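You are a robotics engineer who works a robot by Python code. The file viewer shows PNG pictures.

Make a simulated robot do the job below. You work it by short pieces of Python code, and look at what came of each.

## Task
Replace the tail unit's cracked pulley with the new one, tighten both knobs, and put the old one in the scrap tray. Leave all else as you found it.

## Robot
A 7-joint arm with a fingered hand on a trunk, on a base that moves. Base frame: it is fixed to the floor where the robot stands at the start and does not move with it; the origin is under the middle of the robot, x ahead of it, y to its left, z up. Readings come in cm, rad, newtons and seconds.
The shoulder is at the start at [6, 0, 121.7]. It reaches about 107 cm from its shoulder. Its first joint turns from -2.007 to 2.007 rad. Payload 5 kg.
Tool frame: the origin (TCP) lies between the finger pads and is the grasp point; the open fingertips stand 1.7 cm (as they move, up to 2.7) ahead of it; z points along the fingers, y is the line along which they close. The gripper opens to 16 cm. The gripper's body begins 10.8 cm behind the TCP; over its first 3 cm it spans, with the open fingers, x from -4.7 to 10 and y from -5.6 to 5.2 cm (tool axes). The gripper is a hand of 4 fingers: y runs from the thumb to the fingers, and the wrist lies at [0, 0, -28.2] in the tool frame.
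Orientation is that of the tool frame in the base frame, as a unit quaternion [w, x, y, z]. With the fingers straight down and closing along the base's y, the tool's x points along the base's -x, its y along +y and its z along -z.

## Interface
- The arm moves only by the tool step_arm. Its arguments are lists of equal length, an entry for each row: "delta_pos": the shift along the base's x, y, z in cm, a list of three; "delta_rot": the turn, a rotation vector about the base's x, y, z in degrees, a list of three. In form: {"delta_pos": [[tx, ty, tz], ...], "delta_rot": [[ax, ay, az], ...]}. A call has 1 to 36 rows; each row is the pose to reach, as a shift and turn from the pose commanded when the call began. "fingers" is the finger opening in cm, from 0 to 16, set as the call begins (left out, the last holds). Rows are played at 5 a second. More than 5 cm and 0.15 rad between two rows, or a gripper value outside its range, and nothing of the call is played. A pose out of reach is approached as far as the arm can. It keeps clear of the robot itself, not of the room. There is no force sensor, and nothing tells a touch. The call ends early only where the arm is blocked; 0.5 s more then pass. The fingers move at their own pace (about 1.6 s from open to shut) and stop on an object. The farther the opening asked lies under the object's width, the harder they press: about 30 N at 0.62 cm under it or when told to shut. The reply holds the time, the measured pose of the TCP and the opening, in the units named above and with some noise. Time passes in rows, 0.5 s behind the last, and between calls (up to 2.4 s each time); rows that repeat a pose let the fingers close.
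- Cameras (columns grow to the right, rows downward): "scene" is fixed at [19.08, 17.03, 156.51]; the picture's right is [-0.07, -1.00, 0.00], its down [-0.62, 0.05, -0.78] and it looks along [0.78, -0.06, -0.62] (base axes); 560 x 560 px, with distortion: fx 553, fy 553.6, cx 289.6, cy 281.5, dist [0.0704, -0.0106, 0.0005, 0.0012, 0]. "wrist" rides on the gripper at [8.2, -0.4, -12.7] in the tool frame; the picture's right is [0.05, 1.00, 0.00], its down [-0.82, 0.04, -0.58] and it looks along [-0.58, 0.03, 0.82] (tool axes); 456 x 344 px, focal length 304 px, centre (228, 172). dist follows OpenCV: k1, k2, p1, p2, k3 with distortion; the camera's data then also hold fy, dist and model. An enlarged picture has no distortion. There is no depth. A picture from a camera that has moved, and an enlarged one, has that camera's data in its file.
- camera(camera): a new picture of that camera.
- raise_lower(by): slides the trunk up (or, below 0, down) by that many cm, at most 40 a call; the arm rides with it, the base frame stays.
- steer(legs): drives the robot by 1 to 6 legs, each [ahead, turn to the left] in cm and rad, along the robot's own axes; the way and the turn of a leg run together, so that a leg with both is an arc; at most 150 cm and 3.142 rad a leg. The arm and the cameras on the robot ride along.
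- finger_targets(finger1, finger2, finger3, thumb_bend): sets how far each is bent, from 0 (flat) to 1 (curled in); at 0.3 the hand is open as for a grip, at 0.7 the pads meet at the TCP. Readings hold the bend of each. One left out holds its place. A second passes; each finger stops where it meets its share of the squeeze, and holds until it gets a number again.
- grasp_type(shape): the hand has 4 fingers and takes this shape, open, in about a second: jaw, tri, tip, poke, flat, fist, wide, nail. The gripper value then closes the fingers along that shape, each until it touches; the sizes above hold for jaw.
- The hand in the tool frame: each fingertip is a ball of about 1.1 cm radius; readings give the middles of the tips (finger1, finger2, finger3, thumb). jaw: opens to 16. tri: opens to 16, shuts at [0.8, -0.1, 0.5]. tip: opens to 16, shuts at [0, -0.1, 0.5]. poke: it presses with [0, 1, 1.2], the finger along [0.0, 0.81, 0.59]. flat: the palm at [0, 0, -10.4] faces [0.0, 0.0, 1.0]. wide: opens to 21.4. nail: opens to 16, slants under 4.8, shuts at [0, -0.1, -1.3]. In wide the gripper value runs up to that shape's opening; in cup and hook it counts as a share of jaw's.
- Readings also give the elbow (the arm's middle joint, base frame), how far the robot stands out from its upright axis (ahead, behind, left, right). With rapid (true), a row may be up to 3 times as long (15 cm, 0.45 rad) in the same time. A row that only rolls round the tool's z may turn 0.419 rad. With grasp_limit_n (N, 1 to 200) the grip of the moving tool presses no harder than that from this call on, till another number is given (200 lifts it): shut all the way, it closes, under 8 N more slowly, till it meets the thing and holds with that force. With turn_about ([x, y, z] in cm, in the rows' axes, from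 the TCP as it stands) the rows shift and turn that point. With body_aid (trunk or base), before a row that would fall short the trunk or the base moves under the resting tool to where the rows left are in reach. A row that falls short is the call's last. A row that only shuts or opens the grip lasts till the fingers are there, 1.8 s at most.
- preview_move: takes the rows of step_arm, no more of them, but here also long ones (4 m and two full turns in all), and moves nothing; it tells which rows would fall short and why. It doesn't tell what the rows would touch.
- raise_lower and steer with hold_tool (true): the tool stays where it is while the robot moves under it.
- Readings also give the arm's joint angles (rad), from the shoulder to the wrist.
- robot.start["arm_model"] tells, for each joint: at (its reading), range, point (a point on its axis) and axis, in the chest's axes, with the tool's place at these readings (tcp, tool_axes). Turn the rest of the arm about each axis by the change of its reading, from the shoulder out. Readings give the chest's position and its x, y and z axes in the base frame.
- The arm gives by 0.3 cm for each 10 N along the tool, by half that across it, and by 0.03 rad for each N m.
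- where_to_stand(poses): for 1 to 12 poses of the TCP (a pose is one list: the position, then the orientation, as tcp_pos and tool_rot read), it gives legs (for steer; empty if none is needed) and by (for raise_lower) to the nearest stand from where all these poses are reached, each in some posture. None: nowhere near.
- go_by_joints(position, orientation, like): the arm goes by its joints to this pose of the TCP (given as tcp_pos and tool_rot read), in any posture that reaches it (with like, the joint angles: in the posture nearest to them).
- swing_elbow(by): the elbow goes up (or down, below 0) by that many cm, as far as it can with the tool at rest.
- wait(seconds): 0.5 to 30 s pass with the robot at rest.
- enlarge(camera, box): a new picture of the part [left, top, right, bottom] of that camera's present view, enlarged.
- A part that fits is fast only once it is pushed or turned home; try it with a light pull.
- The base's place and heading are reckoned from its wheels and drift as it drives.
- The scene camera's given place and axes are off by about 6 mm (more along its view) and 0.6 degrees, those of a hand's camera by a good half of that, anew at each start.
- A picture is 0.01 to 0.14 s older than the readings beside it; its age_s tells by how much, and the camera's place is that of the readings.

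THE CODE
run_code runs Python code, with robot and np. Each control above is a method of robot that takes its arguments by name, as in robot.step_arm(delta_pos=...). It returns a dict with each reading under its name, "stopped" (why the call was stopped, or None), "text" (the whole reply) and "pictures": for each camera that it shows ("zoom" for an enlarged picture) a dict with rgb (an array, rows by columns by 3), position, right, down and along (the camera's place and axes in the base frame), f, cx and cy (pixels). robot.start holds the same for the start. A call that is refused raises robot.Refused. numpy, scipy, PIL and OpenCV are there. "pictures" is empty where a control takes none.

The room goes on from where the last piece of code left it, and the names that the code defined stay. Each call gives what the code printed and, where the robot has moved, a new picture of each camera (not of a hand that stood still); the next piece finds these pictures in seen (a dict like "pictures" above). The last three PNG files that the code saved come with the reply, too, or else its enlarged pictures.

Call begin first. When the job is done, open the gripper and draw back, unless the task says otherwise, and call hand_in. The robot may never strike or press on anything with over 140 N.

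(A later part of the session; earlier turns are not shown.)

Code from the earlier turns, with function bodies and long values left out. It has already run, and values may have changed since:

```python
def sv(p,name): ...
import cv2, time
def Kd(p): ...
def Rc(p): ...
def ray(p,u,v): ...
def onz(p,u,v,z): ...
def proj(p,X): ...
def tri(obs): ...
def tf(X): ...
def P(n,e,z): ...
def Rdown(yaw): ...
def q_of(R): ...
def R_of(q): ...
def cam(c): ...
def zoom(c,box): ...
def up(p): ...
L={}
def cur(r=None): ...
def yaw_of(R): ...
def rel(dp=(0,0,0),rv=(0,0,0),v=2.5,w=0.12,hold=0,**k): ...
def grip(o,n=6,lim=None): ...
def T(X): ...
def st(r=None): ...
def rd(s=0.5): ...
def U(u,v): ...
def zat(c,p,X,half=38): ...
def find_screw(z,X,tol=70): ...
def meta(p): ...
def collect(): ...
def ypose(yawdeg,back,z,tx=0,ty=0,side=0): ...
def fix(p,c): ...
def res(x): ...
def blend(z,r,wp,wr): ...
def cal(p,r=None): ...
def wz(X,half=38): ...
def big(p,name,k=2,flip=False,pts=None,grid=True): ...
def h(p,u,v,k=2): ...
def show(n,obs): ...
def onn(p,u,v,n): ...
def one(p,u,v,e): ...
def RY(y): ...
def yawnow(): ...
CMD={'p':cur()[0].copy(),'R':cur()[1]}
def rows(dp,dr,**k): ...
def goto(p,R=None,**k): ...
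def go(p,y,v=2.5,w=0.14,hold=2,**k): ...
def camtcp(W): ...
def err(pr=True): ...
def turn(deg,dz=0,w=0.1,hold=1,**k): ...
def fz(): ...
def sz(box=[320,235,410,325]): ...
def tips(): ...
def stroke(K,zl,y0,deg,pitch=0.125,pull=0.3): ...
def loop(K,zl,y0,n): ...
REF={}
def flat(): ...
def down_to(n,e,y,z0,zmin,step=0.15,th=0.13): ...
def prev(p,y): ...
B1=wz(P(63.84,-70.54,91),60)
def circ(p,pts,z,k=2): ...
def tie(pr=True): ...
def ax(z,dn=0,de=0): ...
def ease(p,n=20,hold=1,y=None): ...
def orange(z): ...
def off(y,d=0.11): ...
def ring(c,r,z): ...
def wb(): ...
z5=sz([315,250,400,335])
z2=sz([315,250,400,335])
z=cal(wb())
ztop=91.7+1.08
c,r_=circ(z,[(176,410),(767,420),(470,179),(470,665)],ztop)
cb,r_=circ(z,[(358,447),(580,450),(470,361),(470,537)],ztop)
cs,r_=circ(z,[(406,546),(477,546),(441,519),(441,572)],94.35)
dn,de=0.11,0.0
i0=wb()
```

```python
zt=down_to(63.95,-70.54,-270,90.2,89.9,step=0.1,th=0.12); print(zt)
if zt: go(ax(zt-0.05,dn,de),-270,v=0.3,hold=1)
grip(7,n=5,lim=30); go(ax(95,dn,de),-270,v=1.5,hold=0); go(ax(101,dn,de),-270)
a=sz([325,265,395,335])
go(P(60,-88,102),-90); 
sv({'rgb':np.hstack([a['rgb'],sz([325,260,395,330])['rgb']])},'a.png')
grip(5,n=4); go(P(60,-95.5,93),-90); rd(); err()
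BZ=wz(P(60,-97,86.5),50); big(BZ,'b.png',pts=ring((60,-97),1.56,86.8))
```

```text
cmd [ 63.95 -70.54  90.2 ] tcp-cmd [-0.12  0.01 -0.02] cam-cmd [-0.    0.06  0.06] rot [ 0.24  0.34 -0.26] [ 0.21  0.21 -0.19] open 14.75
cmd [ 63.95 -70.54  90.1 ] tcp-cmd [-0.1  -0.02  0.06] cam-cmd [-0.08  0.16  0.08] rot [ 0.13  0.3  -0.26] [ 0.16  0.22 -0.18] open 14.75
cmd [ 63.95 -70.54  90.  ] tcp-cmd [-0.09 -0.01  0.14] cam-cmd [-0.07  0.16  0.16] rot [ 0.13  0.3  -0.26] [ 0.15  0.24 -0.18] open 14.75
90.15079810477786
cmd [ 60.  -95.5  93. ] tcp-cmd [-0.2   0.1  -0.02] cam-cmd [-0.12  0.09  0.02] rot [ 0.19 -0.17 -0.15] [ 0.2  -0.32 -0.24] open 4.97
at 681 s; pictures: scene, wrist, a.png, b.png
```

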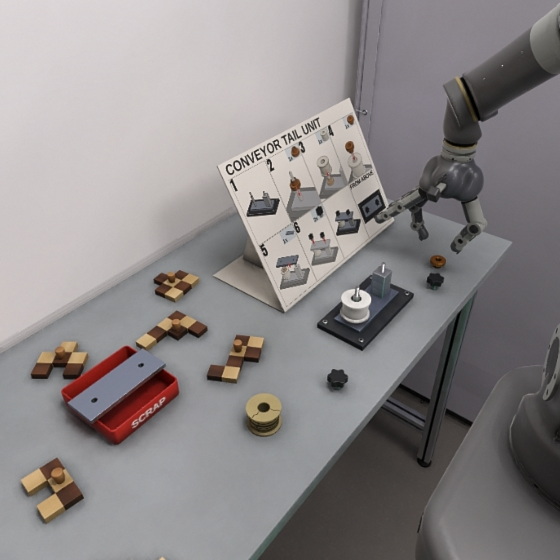

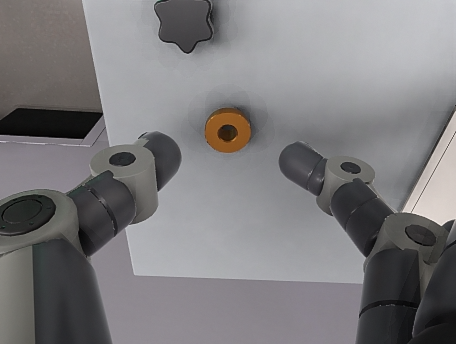

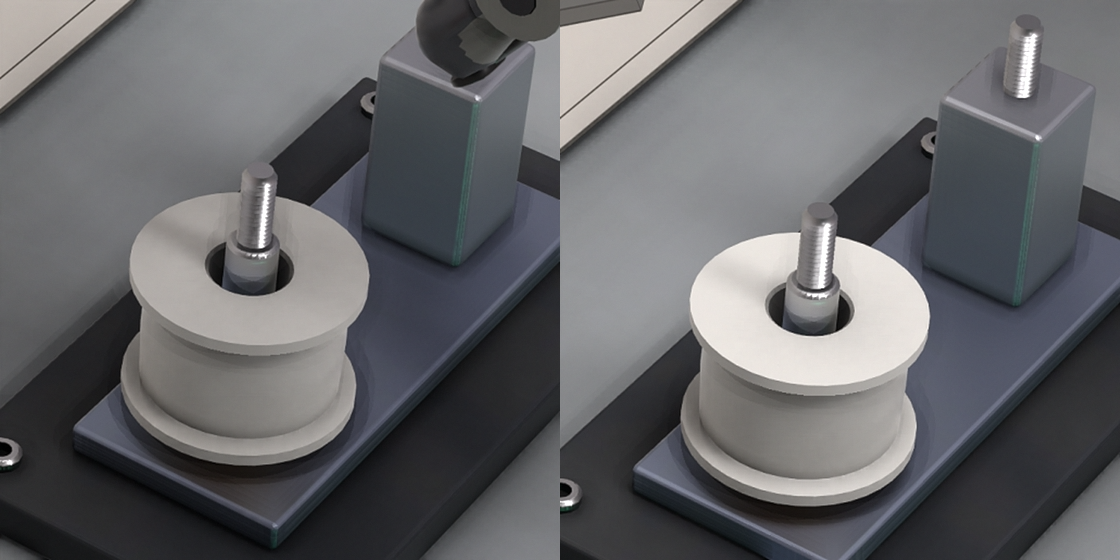

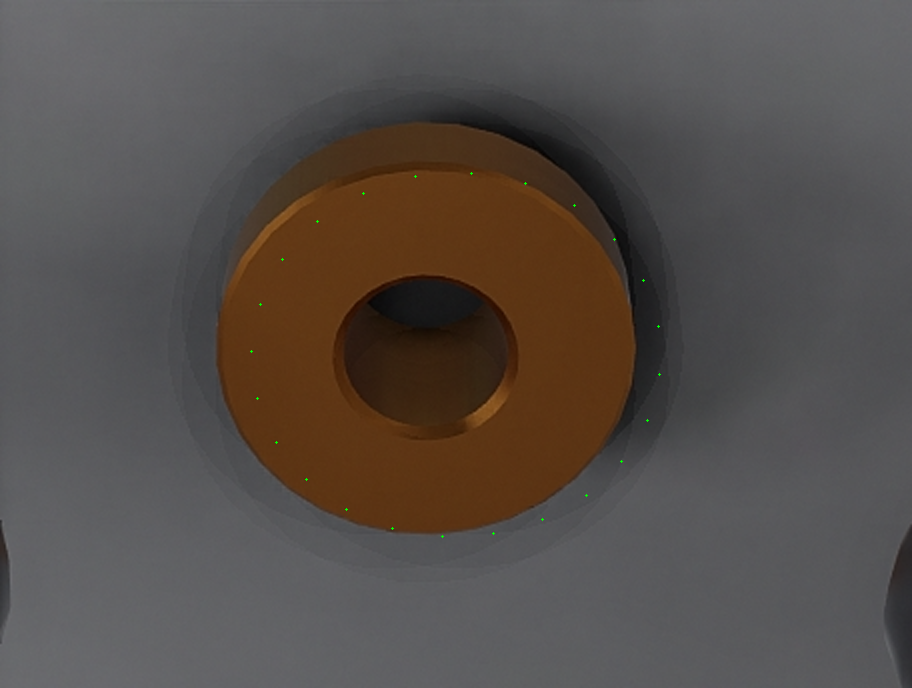

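```python
cb,r_=circ(BZ,[(333,357),(518,357),(426,274),(426,439)],86.8); print(cb,2*r_)
c,r_=circ(BZ,[(218,345),(635,345),(426,161),(426,533)],86.75); print(c,2*r_)
print(T(CMD['p']),T(cur()[0]))
bn,be=cb[0]+0.11+0.12,cb[1]-0.07
go(P(bn,be,89),-90,v=1); go(P(bn,be,87.1),-90,v=0.6); err()
zt=down_to(bn,be,-90,86.8,86.2,step=0.1,th=0.1); print(zt)
go(P(bn,be,zt+0.38),-90,v=0.3,hold=2); rd(); err(); tips()
z=cal(fz()); big(z,'b.png',pts=[cur()[0]+[0,0,-0.5]])
```

```text
[ 59.76659014 -96.97777569] 1.4114652647888193
[ 59.77426932 -96.97824025] 3.1834164835012113
[ 60.  -95.5  93. ] [ 59.79853393 -95.40081677  92.98      ]
cmd [ 60.   -97.05  87.1 ] tcp-cmd [-0.04 -0.01 -0.05] cam-cmd [-0.02  0.1  -0.14] rot [ 0.19 -0.17 -0.15] [ 0.17 -0.21 -0.22] open 4.97
cmd [ 60.   -97.05  86.8 ] tcp-cmd [-0.11 -0.    0.13] cam-cmd [-0.11  0.06  0.  ] rot [ 0.19 -0.17 -0.15] [ 0.12 -0.23 -0.24] open 4.98
cmd [ 60.   -97.05  86.7 ] tcp-cmd [-0.11 -0.    0.22] cam-cmd [-0.11  0.06  0.09] rot [ 0.19 -0.17 -0.15] [ 0.08 -0.22 -0.24] open 4.98
86.85470863061818
cmd [ 60.   -97.05  87.23] tcp-cmd [-0.07  0.02 -0.19] cam-cmd [-0.18 -0.05 -0.06] rot [ 0.19 -0.17 -0.15] [ 0.2  -0.26 -0.19] open 5.08
tips [-0.04, 3.58, 0.64] [0.02, -3.73, 0.43] idle [12.42, -1.39] [12.43, -1.43]
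at 686 s; pictures: scene, wrist, b.png
```

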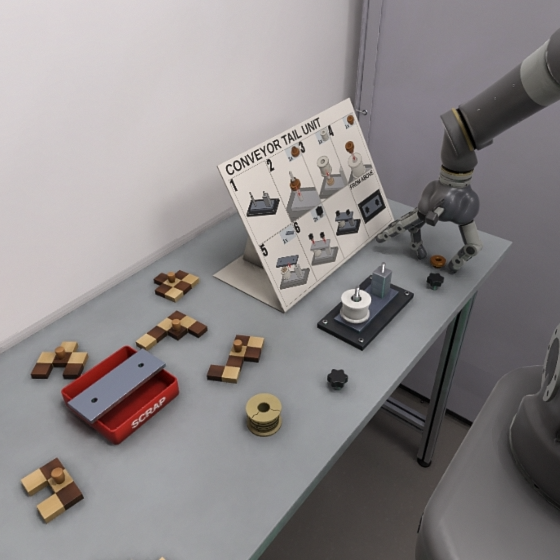

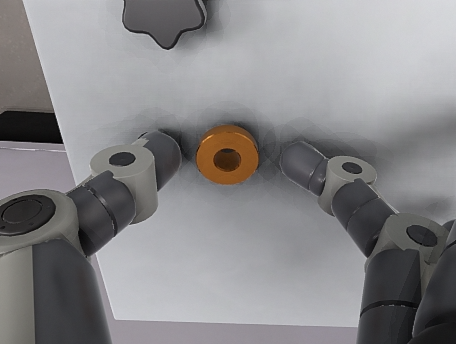

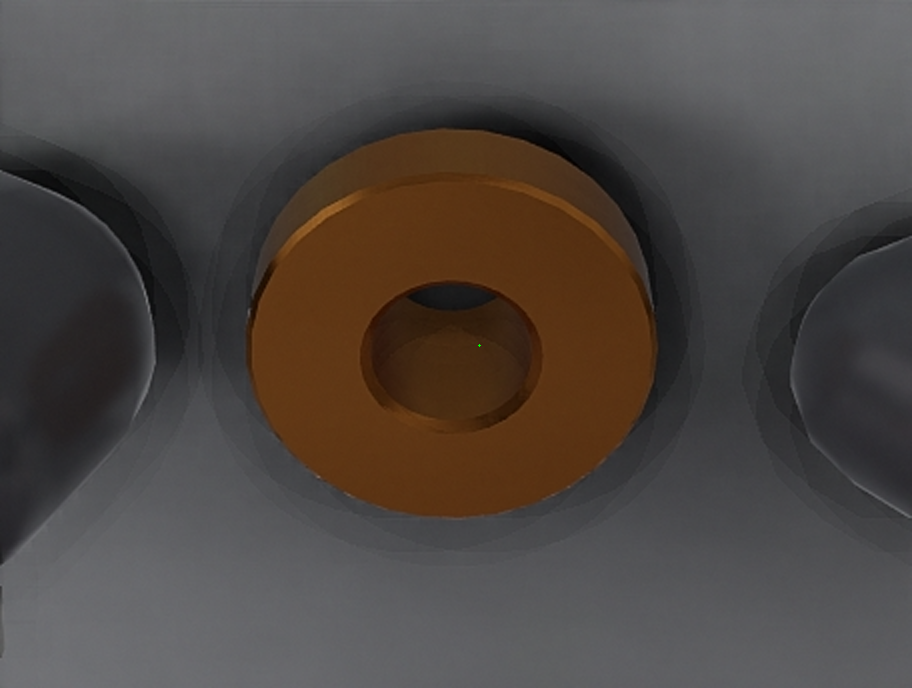

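```python
bn-=0.16; be+=0.08
go(P(bn,be,87.03),-90,v=0.3,hold=2); i0=fz()
r=grip(2.0,n=6,lim=10); err(); tips(); i1=fz()
go(P(bn,be,88.5),-90,v=0.4,hold=2); flat(); tips(); i2=fz()
sv({'rgb':np.hstack([i0['rgb'],i1['rgb'],i2['rgb']])},'b.png'); sv(sz([405,220,475,290]),'a.png')
```

```text
cmd [ 59.84 -96.97  87.03] tcp-cmd [-0.09 -0.05 -0.12] cam-cmd [-0.19  0.05  0.  ] rot [ 0.19 -0.17 -0.15] [ 0.18 -0.12 -0.28] open 2.87
tips [0.02, 2.33, 0.57] [0.05, -2.5, 0.45] idle [9.86, 0.32] [10.08, 0.22]
tips [0.02, 2.33, 0.57] [0.05, -2.5, 0.45] idle [12.25, -1.41] [11.57, -0.71]
at 693 s; pictures: scene, wrist, b.png, a.png
```

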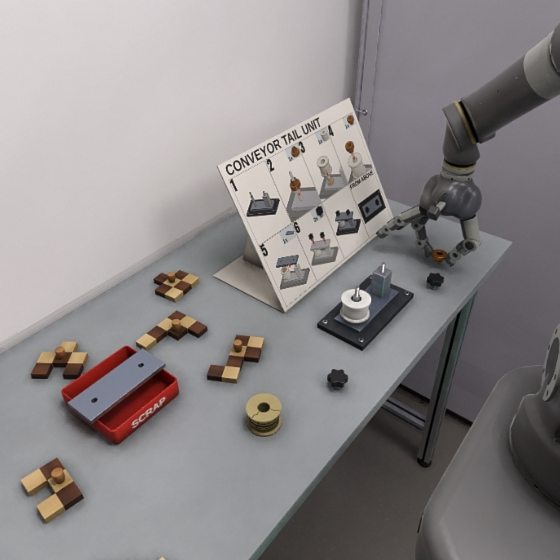

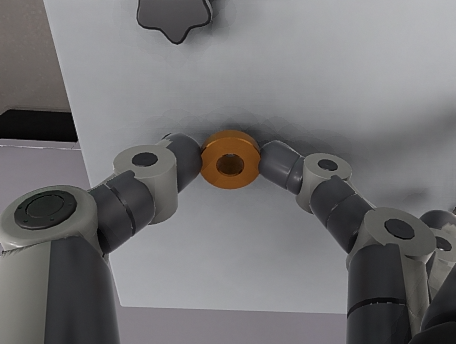

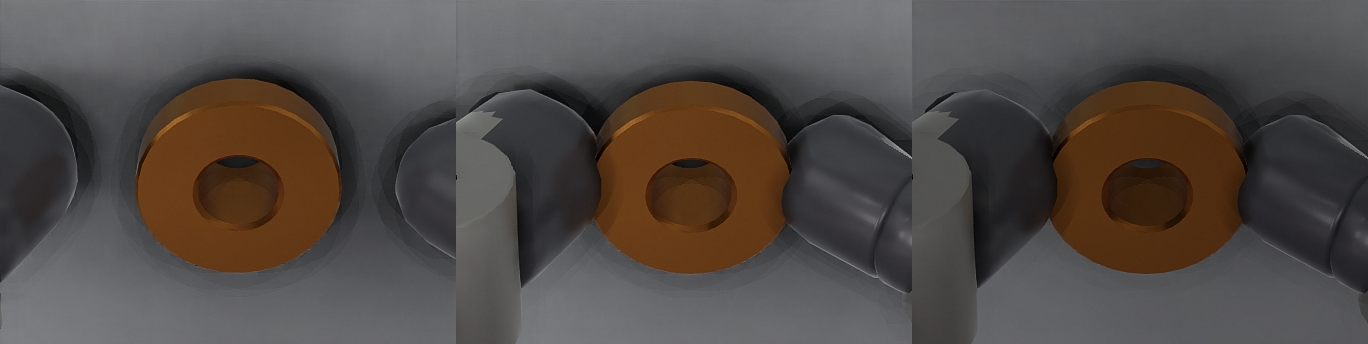

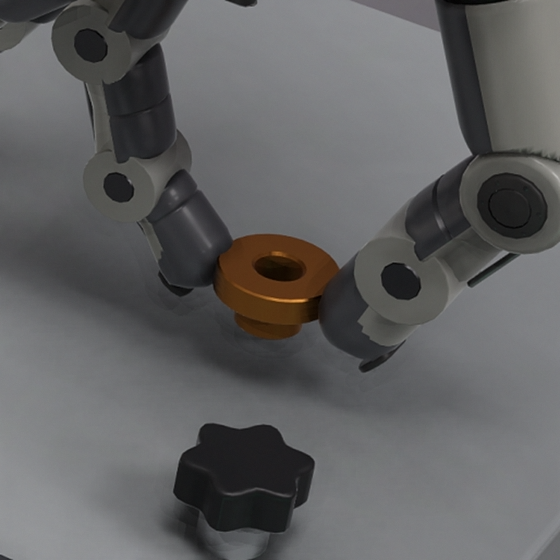

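```python
ease(P(bn,be,99),n=14); ease(ax(99,0.13),n=24)
go(ax(97,0.13),-90,v=0.6,hold=2); err(); a=sz([325,245,395,315]); i0=fz(); d=tie()
go(ax(95.8,0.13),-90,v=0.4,hold=2); err(); i1=fz()
go(ax(94.8,0.13),-90,v=0.4,hold=2); err(); z=cal(fz()); big(z,'b.png')
sv({'rgb':np.hstack([a['rgb'],sz([325,245,395,315])['rgb']])},'a.png')
```

```text
cmd [ 63.97 -70.54  97.  ] tcp-cmd [-0.18  0.01  0.01] cam-cmd [-0.03 -0.01  0.03] rot [ 0.19 -0.17 -0.15] [ 0.12 -0.28 -0.25] open 13.74
tie [[0.01, 0.05], [-0.01, 0.05], [-0.01, 0.05], [-0.04, 0.07]]
cmd [ 63.97 -70.54  95.8 ] tcp-cmd [0.01 0.03 0.  ] cam-cmd [-0.04  0.15  0.07] rot [ 0.19 -0.17 -0.15] [ 0.21 -0.3  -0.23] open 13.74
cmd [ 63.97 -70.54  94.8 ] tcp-cmd [-0.13 -0.02  0.  ] cam-cmd [-0.12  0.1   0.03] rot [ 0.19 -0.17 -0.15] [ 0.07 -0.27 -0.29] open 13.74
at 705 s; pictures: scene, wrist, b.png, a.png
```

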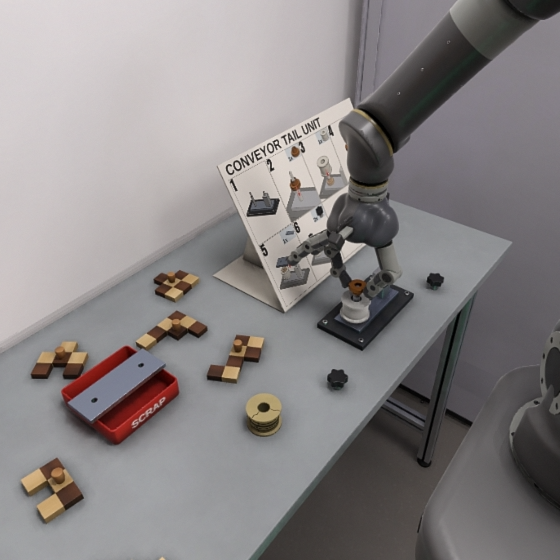

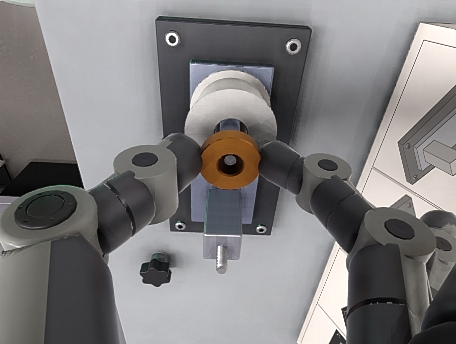

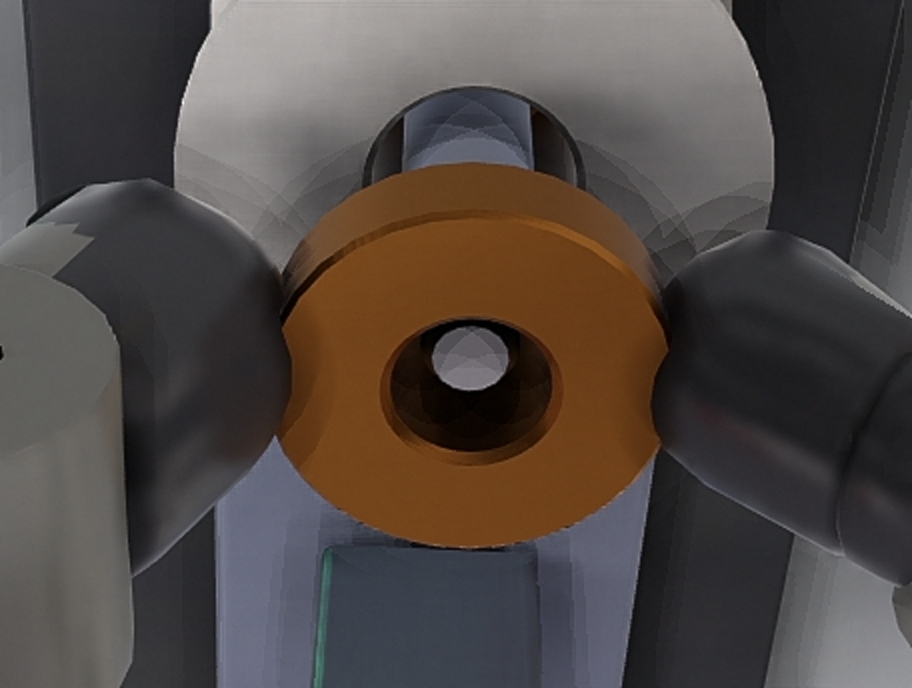

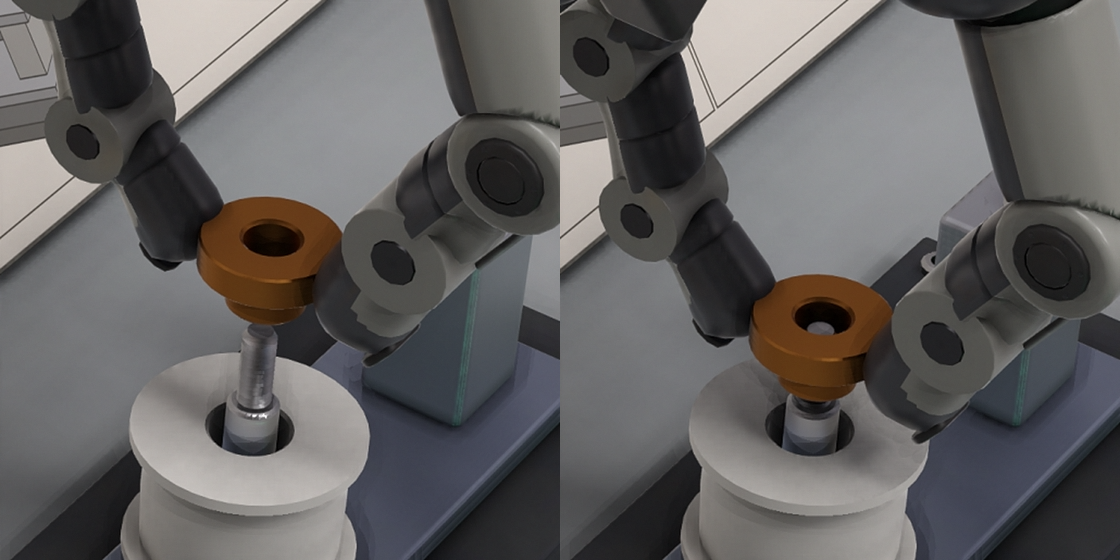

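```python
for zz in (94.5,94.3,94.1,93.9,93.7,93.5,93.35,93.2):
    go(ax(zz,0.12),-90,v=0.3,hold=1); e=err()
    if (e[2]+e[5])/2>0.14: break
big(fz(),'b.png'); sv(sz([325,260,395,330]),'a.png')
```

```text
cmd [ 63.96 -70.54  94.5 ] tcp-cmd [-0.05  0.04  0.05] cam-cmd [-0.06  0.03  0.01] rot [ 0.19 -0.17 -0.15] [ 0.18 -0.21 -0.15] open 13.74
cmd [ 63.96 -70.54  94.3 ] tcp-cmd [ 0.   -0.02  0.06] cam-cmd [-0.06  0.08  0.07] rot [ 0.19 -0.17 -0.15] [ 0.19 -0.25 -0.23] open 13.74
cmd [ 63.96 -70.54  94.1 ] tcp-cmd [-0.06 -0.01 -0.02] cam-cmd [-0.25  0.05  0.02] rot [ 0.19 -0.17 -0.15] [ 0.16 -0.19 -0.27] open 13.74
cmd [ 63.96 -70.54  93.9 ] tcp-cmd [-0.14  0.02  0.05] cam-cmd [-0.1  -0.02  0.06] rot [ 0.19 -0.17 -0.15] [ 0.08 -0.17 -0.2 ] open 13.74
cmd [ 63.96 -70.54  93.7 ] tcp-cmd [-0.14 -0.04 -0.07] cam-cmd [-0.07  0.09 -0.08] rot [ 0.19 -0.17 -0.15] [ 0.15 -0.16 -0.23] open 13.74
cmd [ 63.96 -70.54  93.5 ] tcp-cmd [ 0.03 -0.14  0.  ] cam-cmd [-0.14 -0.04  0.07] rot [ 0.19 -0.17 -0.15] [ 0.17 -0.16 -0.25] open 13.74
cmd [ 63.96 -70.54  93.35] tcp-cmd [-0.05 -0.12 -0.01] cam-cmd [-0.11  0.05 -0.14] rot [ 0.19 -0.17 -0.15] [ 0.12 -0.14 -0.34] open 13.75
cmd [ 63.96 -70.54  93.2 ] tcp-cmd [0.02 0.08 0.05] cam-cmd [-0.18  0.08 -0.02] rot [ 0.19 -0.17 -0.15] [ 0.14 -0.16 -0.24] open 13.74
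at 710 s; pictures: scene, wrist, b.png, a.png
```

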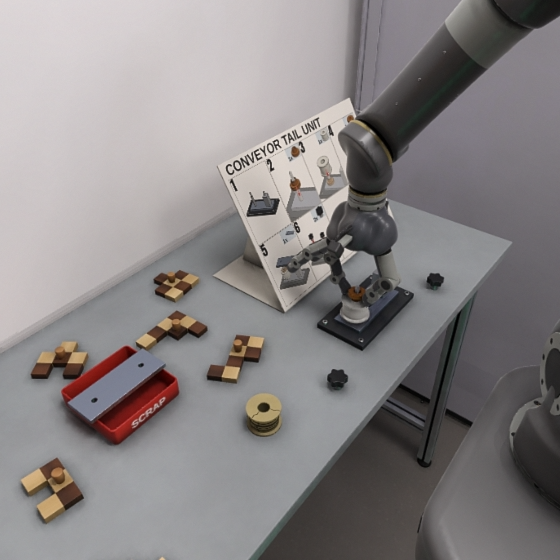

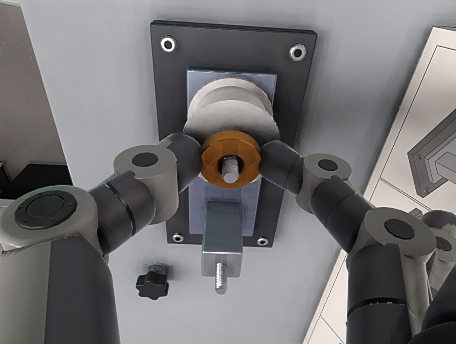

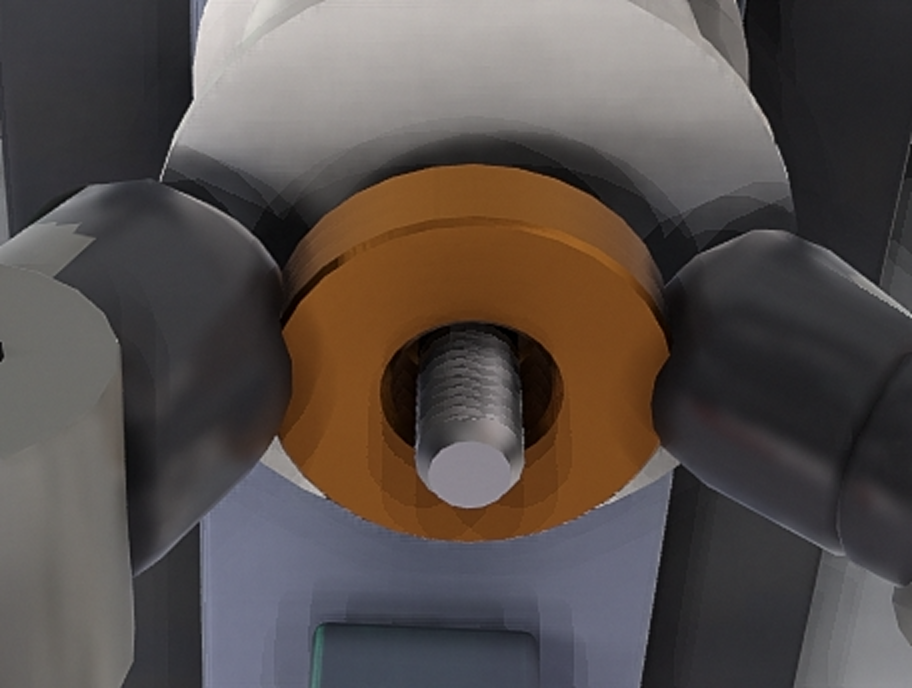

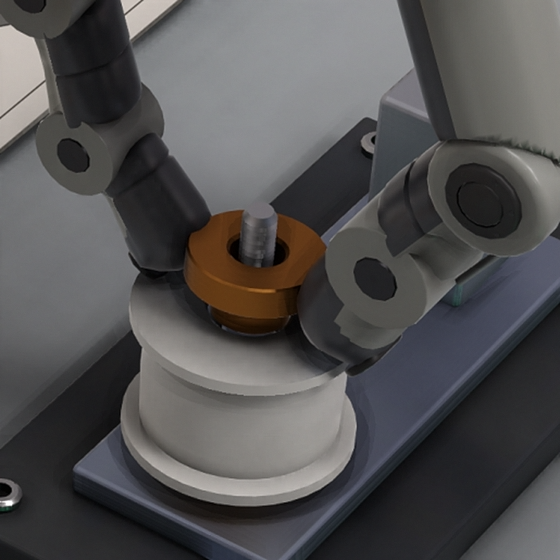

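```python
grip(4.5,n=6,lim=30); a=sz([325,260,395,330])
go(ax(97,0.12),-90,v=1,hold=0); go(P(63.84,-68,100),-90); rd(); err()
b=sz([330,270,385,325]); sv({'rgb':np.hstack([a['rgb'],b['rgb']])},'a.png')
B2=wz(P(63.84,-70.54,91),60); sv({'rgb':np.hstack([B1['rgb'],B2['rgb']])},'b.png')
```

```text
cmd [ 63.84 -68.   100.  ] tcp-cmd [-0.07  0.03  0.05] cam-cmd [ 0.05  0.12 -0.  ] rot [ 0.19 -0.17 -0.15] [ 0.08 -0.36 -0.16] open 4.58
at 715 s; pictures: scene, wrist, a.png, b.png
```

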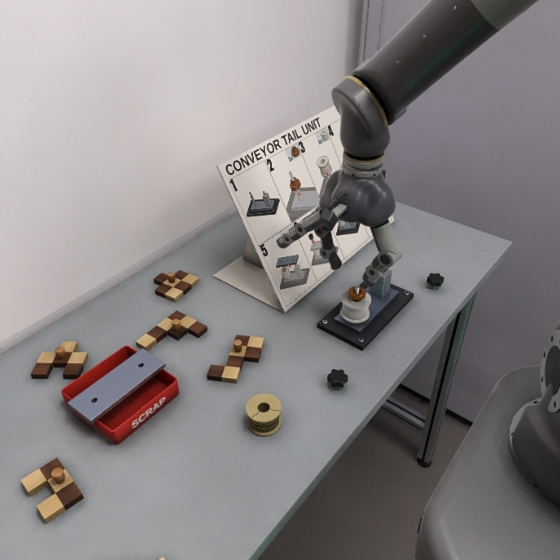

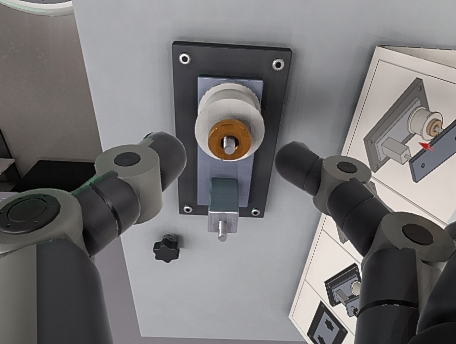

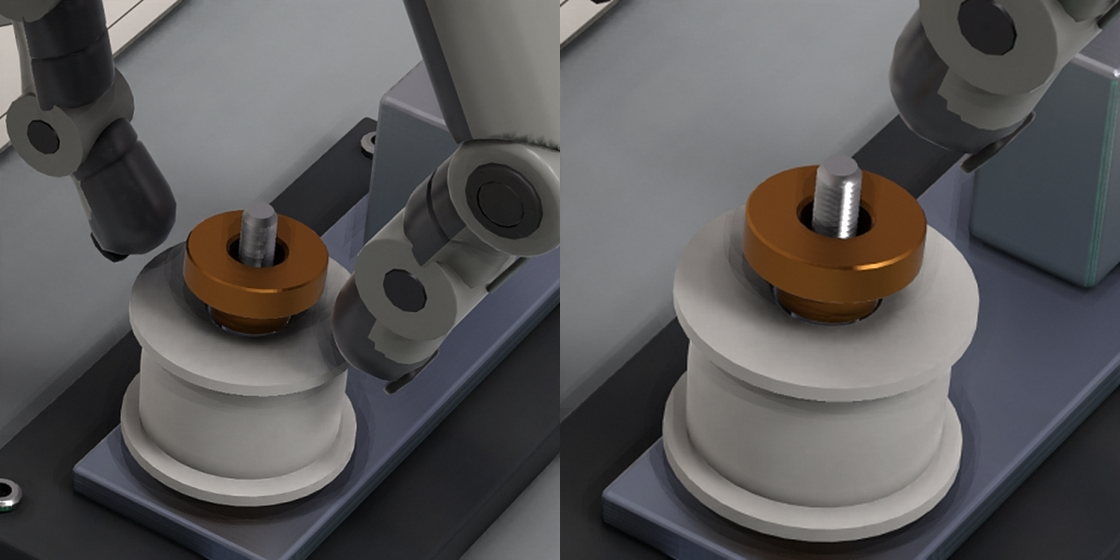

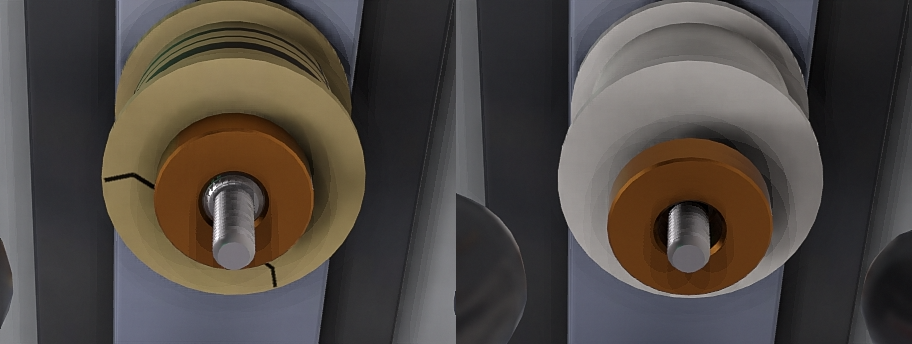

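```python
r=robot.grasp_type(shape='nail'); L['r']=r; grip(1.3,n=10); tips()
go(ax(96,0.15),-90); go(ax(93.4,0.15),-90,v=0.6); err(); i0=fz()
for zz in np.arange(93.0,91.85,-0.15):
    go(ax(zz,0.15),-90,v=0.3,hold=1); e=err()
    if (e[2]+e[5])/2>0.22: break
tips(); sv({'rgb':np.hstack([i0['rgb'],fz()['rgb']])},'b.png'); sv(sz([325,260,395,330]),'a.png')
```

```text
tips [-0.06, 1.77, -1.16] [-0.07, -1.8, -1.44] idle [12.43, -1.48] [12.36, -1.55]
cmd [ 63.99 -70.54  93.4 ] tcp-cmd [-0.   -0.02 -0.07] cam-cmd [-0.13  0.01 -0.03] rot [ 0.19 -0.17 -0.15] [ 0.11 -0.21 -0.23] open 1.21
cmd [ 63.99 -70.54  93.  ] tcp-cmd [ 0.07 -0.01 -0.08] cam-cmd [-0.15  0.15 -0.02] rot [ 0.19 -0.17 -0.15] [ 0.11 -0.24 -0.32] open 1.21
cmd [ 63.99 -70.54  92.85] tcp-cmd [-0.05  0.08 -0.02] cam-cmd [-0.12 -0.03  0.01] rot [ 0.19 -0.17 -0.15] [ 0.15 -0.33 -0.25] open 1.21
cmd [ 63.99 -70.54  92.7 ] tcp-cmd [-0.01 -0.07  0.03] cam-cmd [-0.13  0.03 -0.07] rot [ 0.19 -0.17 -0.15] [ 0.1  -0.27 -0.18] open 1.21
cmd [ 63.99 -70.54  92.55] tcp-cmd [-0.08  0.02 -0.03] cam-cmd [-0.29  0.15 -0.05] rot [ 0.19 -0.17 -0.15] [ 0.24 -0.24 -0.23] open 1.21
cmd [ 63.99 -70.54  92.4 ] tcp-cmd [ 0.05 -0.07  0.02] cam-cmd [-0.05 -0.   -0.02] rot [ 0.19 -0.17 -0.15] [ 0.09 -0.21 -0.22] open 1.21
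cmd [ 63.99 -70.54  92.25] tcp-cmd [ 0.06 -0.03  0.05] cam-cmd [-0.25  0.09 -0.01] rot [ 0.19 -0.17 -0.15] [ 0.17 -0.15 -0.2 ] open 1.21
cmd [ 63.99 -70.54  92.1 ] tcp-cmd [-0.01 -0.04  0.08] cam-cmd [-0.17  0.09  0.08] rot [ 0.19 -0.17 -0.15] [ 0.04 -0.19 -0.26] open 1.21
cmd [ 63.99 -70.54  91.95] tcp-cmd [-0.05 -0.06  0.01] cam-cmd [-0.07 -0.01  0.07] rot [ 0.19 -0.17 -0.15] [ 0.04 -0.25 -0.23] open 1.23
tips [-0.06, 1.77, -1.16] [-0.07, -1.8, -1.44] idle [12.43, -1.48] [12.36, -1.55]
at 727 s; pictures: scene, wrist, b.png, a.png
```

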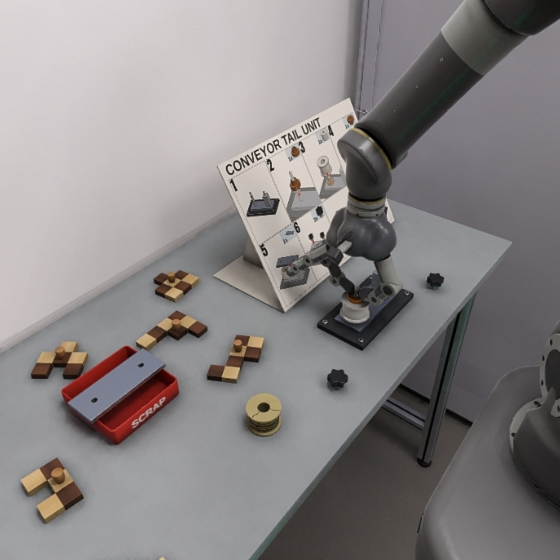

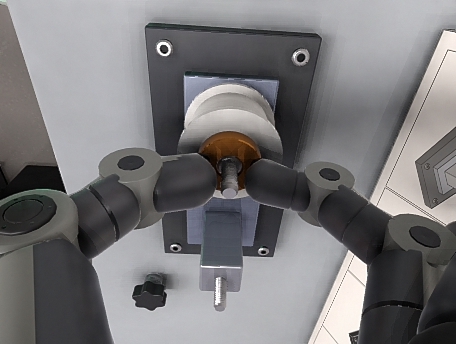

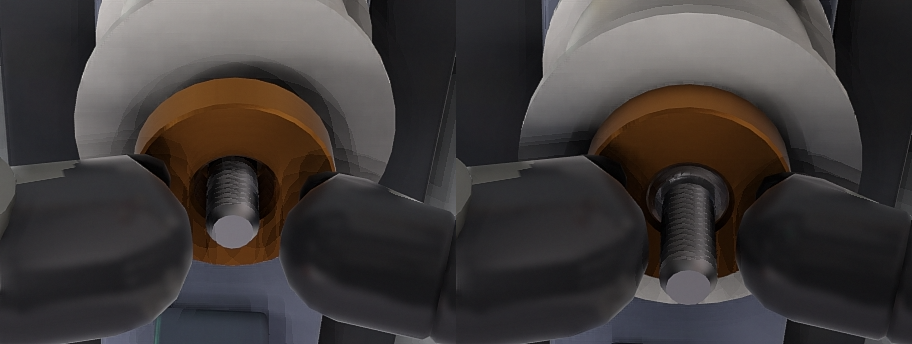

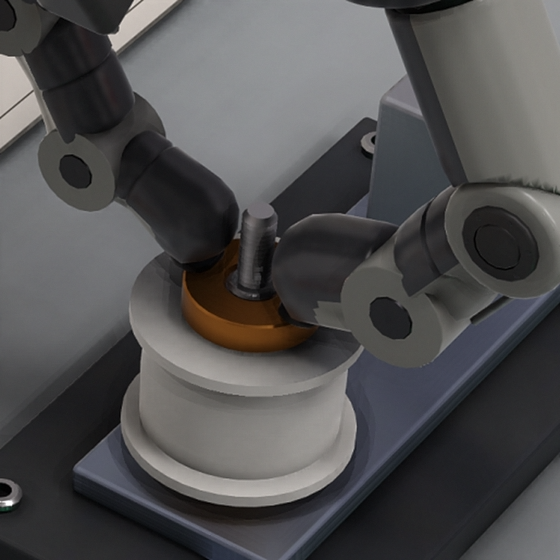

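```python
for zz in (91.85,91.75,91.65):
    go(ax(zz,0.15),-90,v=0.3,hold=1); e=err()
    if (e[2]+e[5])/2>0.22: break
go(ax(97,0.12),-90,v=1,hold=0); go(P(63.84,-68,100),-90); grip(5,n=5); rd(); err()
b=sz([330,270,385,325]); sv(b,'a.png')
B2=wz(P(63.84,-70.54,91),60); sv({'rgb':np.hstack([B1['rgb'],B2['rgb']])},'b.png')
```

```text
cmd [ 63.99 -70.54  91.85] tcp-cmd [-0.06 -0.02  0.08] cam-cmd [-0.09  0.03  0.16] rot [ 0.08 -0.21 -0.15] [ 0.02 -0.28 -0.24] open 1.26
cmd [ 63.99 -70.54  91.75] tcp-cmd [-0.05 -0.02  0.18] cam-cmd [-0.08  0.03  0.25] rot [ 0.08 -0.21 -0.15] [ 0.   -0.3  -0.23] open 1.29
cmd [ 63.99 -70.54  91.65] tcp-cmd [ 0.03 -0.03  0.36] cam-cmd [-0.14  0.    0.35] rot [ 0.08 -0.21 -0.15] [ 0.02 -0.32 -0.27] open 1.43
cmd [ 63.84 -68.   100.  ] tcp-cmd [ 0.01 -0.04 -0.14] cam-cmd [-0.17  0.09 -0.17] rot [ 0.19 -0.17 -0.15] [ 0.11 -0.2  -0.16] open 4.93
at 734 s; pictures: scene, wrist, a.png, b.png
```

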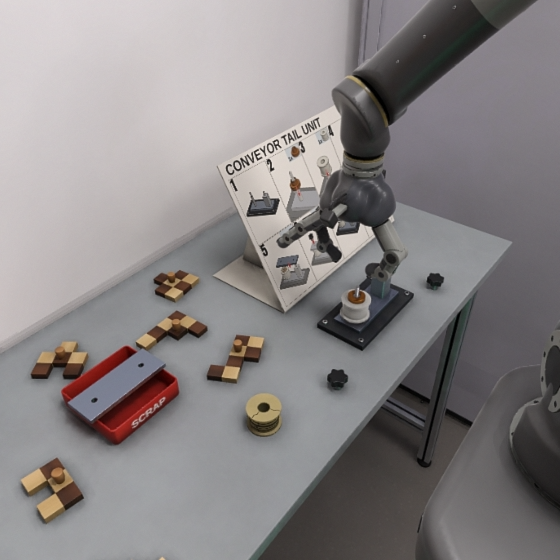

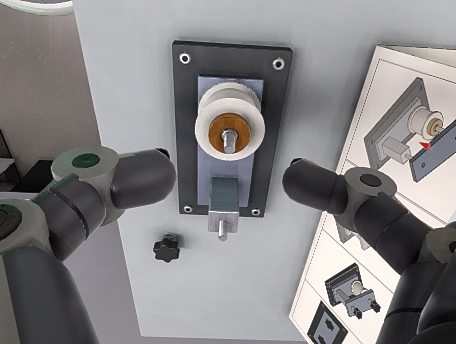

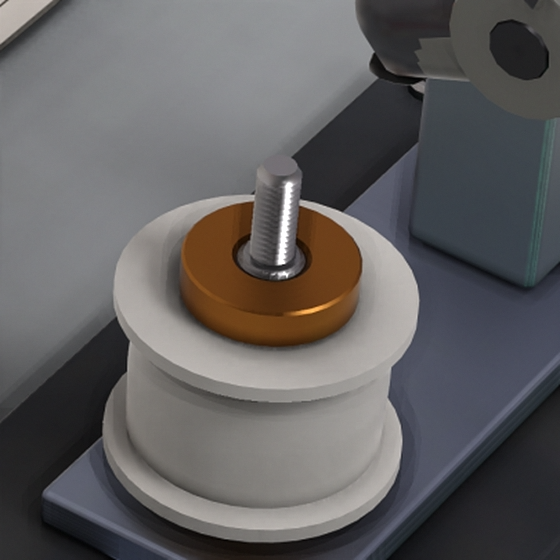

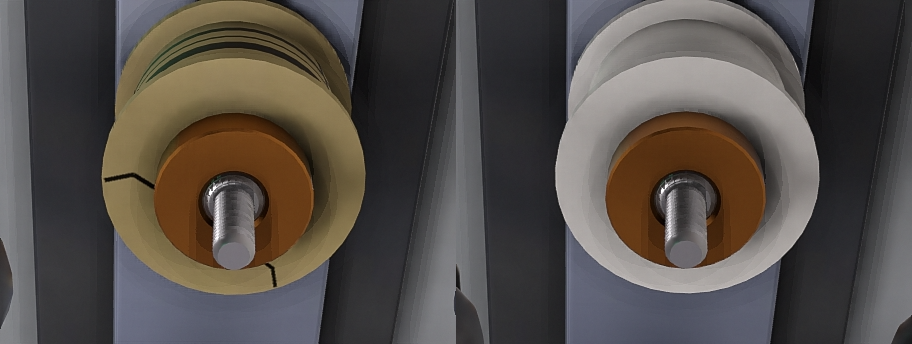

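```python
go(P(64,-60,104),-90,hold=0); r=robot.grasp_type(shape='jaw'); L['r']=r; grip(6.6,n=10); tips()
go(P(68,-48,104),-90,hold=0); go(P(83.93,-32.68,100),-90); go(P(83.93,-32.68,92.5),-90,v=1.5); err()
w=cal(cam('wrist')); big(w,'a.png',pts=[P(83.82+a,-32.68+b,89.3) for a in(-2.78,2.78) for b in(-7.14,0,7.14)]+[P(83.82,-32.68+b,89.3) for b in (-4.49,4.49)])
sv(sz([50,325,190,465]),'b.png')
```

```text
tips [0.04, 4.28, 0.54] [-0.01, -4.64, 0.37] idle [4.26, 0.57] [4.36, 0.56]
cmd [ 83.93 -32.68  92.5 ] tcp-cmd [-0.06 -0.01 -0.06] cam-cmd [-0.29  0.12 -0.02] rot [ 0.19 -0.17 -0.15] [ 0.22 -0.19 -0.27] open 6.63
at 746 s; pictures: scene, wrist, a.png, b.png
```

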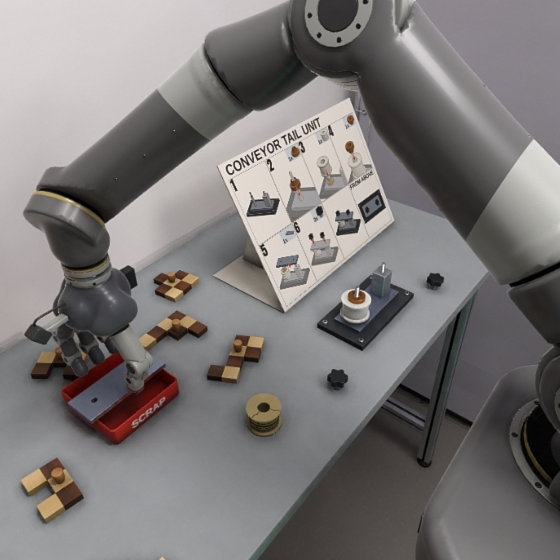

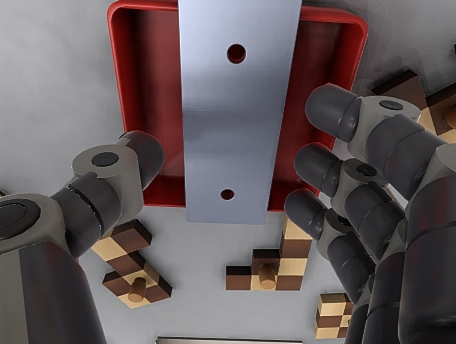

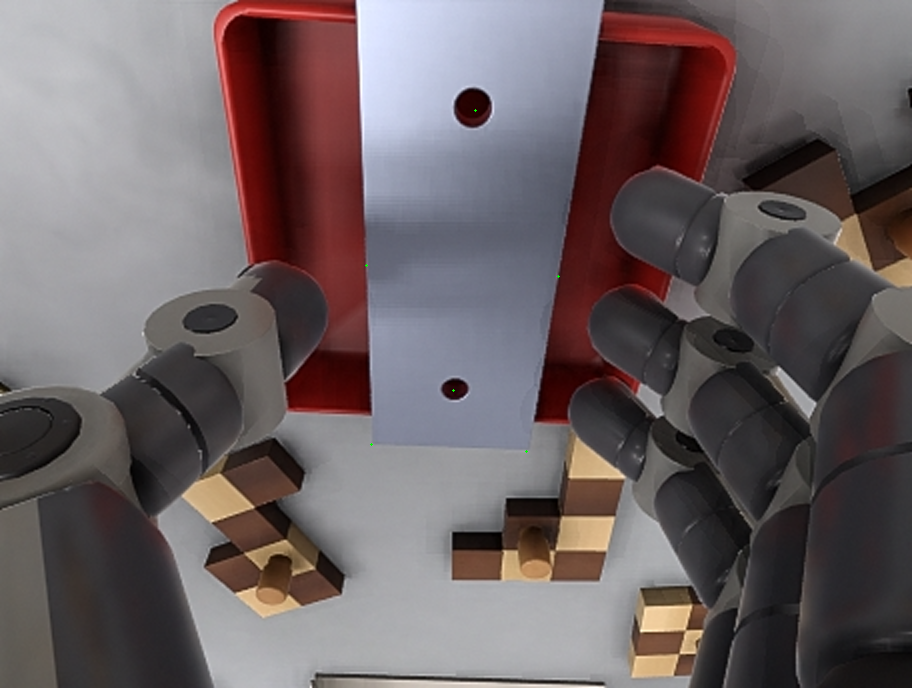

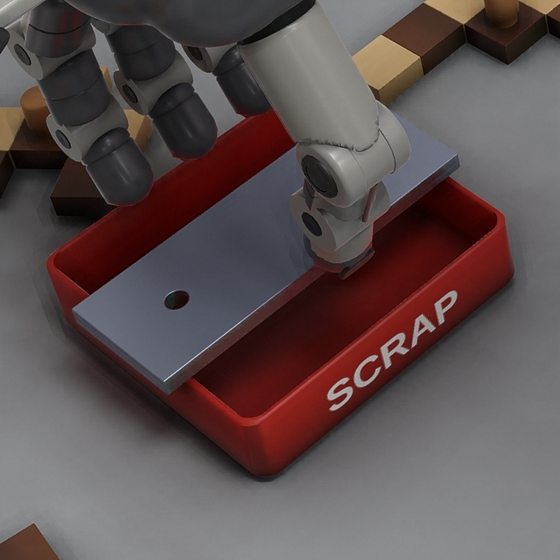

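```python
go(P(83.93,-32.68,89.42),-90,v=0.6); err()
w=cam('wrist')
def side(a,b,sl=(slice(30,270),slice(150,320)),k=3): return np.hstack([cv2.resize(np.asarray(x['rgb'])[sl],None,fx=k,fy=k,interpolation=cv2.INTER_CUBIC) for x in (a,b)])
sv({'rgb':side(REF['pl_tray_open'],w)},'a.png')
r=grip(0,n=1,lim=20); rd(); err(); print(L['r']['fingertips'])
go(P(83.93,-32.68,90.4),-90,v=0.4); err()
H=[zoom('wrist',[148,40,308,161]),zoom('wrist',[148,160,308,281])]
sv({'rgb':np.vstack([np.hstack([REF['pl_up'][3.0][2+i]['rgb'],H[i]['rgb']]) for i in (0,1)])},'b.png')
```

```text
cmd [ 83.93 -32.68  89.42] tcp-cmd [-0.07 -0.07  0.01] cam-cmd [-0.18  0.13 -0.01] rot [ 0.19 -0.17 -0.15] [ 0.06 -0.3  -0.25] open 6.63
cmd [ 83.93 -32.68  89.42] tcp-cmd [-0.07 -0.07 -0.01] cam-cmd [-0.19  0.12 -0.02] rot [ 0.08 -0.21 -0.15] [ 0.07 -0.4  -0.26] open 5.09
[[3.03, 3.49, 0.7], [-0.03, 3.47, 0.54], [-3.01, 3.64, 0.63], [-0.01, -3.79, 0.46]]
cmd [ 83.93 -32.68  90.4 ] tcp-cmd [-0.06  0.01  0.  ] cam-cmd [-0.2   0.11  0.05] rot [ 0.19 -0.17 -0.15] [ 0.07 -0.19 -0.2 ] open 5.08
at 750 s; pictures: scene, wrist, a.png, b.png
```

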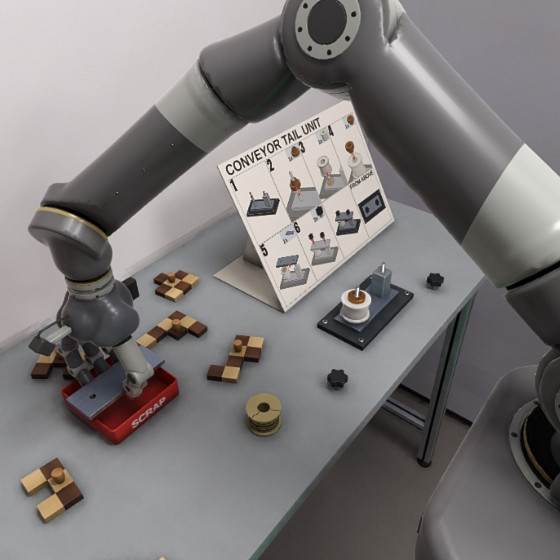

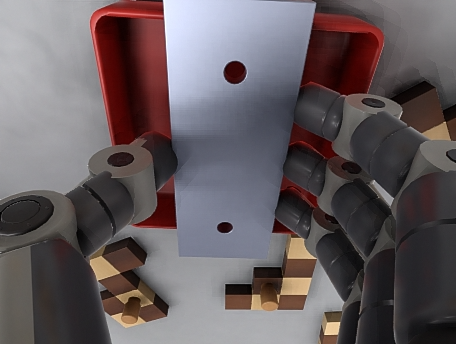

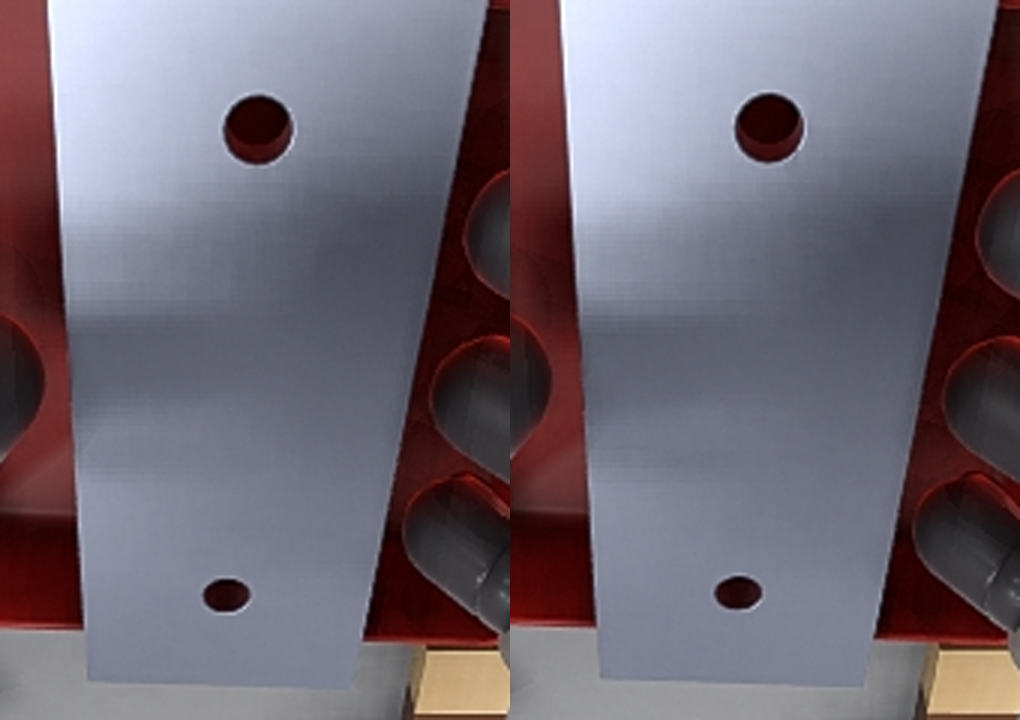

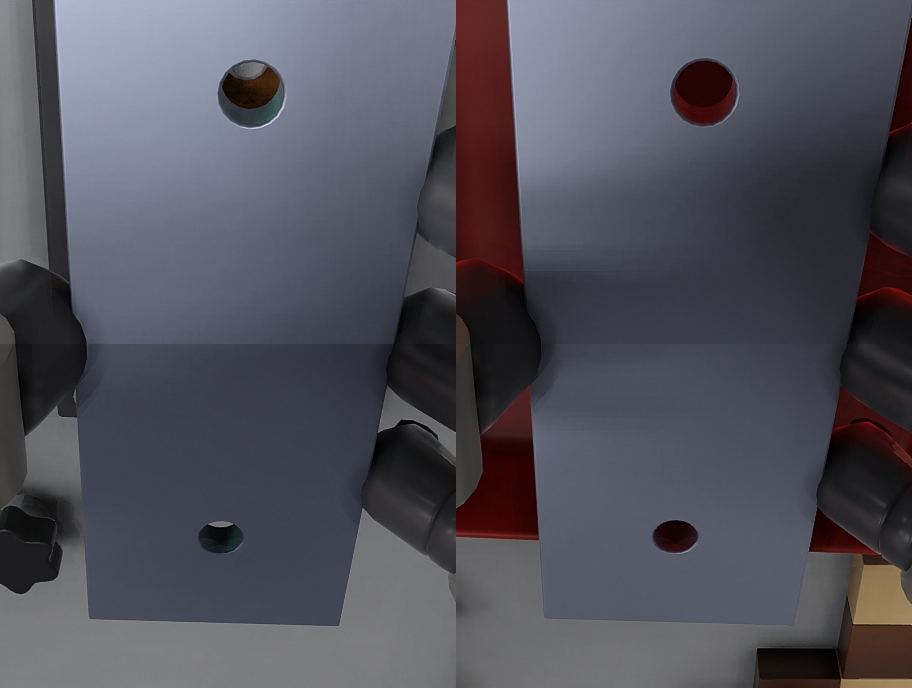

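```python
go(P(83.93,-32.68,100),-90,v=1.5,hold=0); go(P(66,-48,101),-90,v=2,hold=0); go(P(63.99,-75.03,101),-90,v=2)
go(P(63.99,-75.03,96.25),-90,v=0.8); err(); s3=sz([325,240,415,330])
go(P(63.99,-75.03,95.45),-90,v=0.4,hold=2); err(); s2=sz([325,240,415,330])
H=[zoom('wrist',[148,40,308,161]),zoom('wrist',[148,160,308,281])]
sv({'rgb':np.vstack([np.hstack([REF['pl_up'][2.2][2+i]['rgb'],H[i]['rgb']]) for i in (0,1)])},'b.png')
sv({'rgb':np.vstack([np.hstack([REF['pl_up'][3.0][1]['rgb'],s3['rgb']]),np.hstack([REF['pl_up'][2.2][1]['rgb'],s2['rgb']])])},'a.png')
```

```text
cmd [ 63.99 -75.03  96.25] tcp-cmd [ 0.03 -0.09 -0.01] cam-cmd [-0.19  0.08 -0.09] rot [ 0.19 -0.17 -0.15] [ 0.04 -0.17 -0.28] open 5.06
cmd [ 63.99 -75.03  95.45] tcp-cmd [-0.08 -0.03 -0.1 ] cam-cmd [-0.21  0.1   0.02] rot [ 0.19 -0.17 -0.15] [ 0.09 -0.21 -0.35] open 5.06
at 761 s; pictures: scene, wrist, b.png, a.png
```

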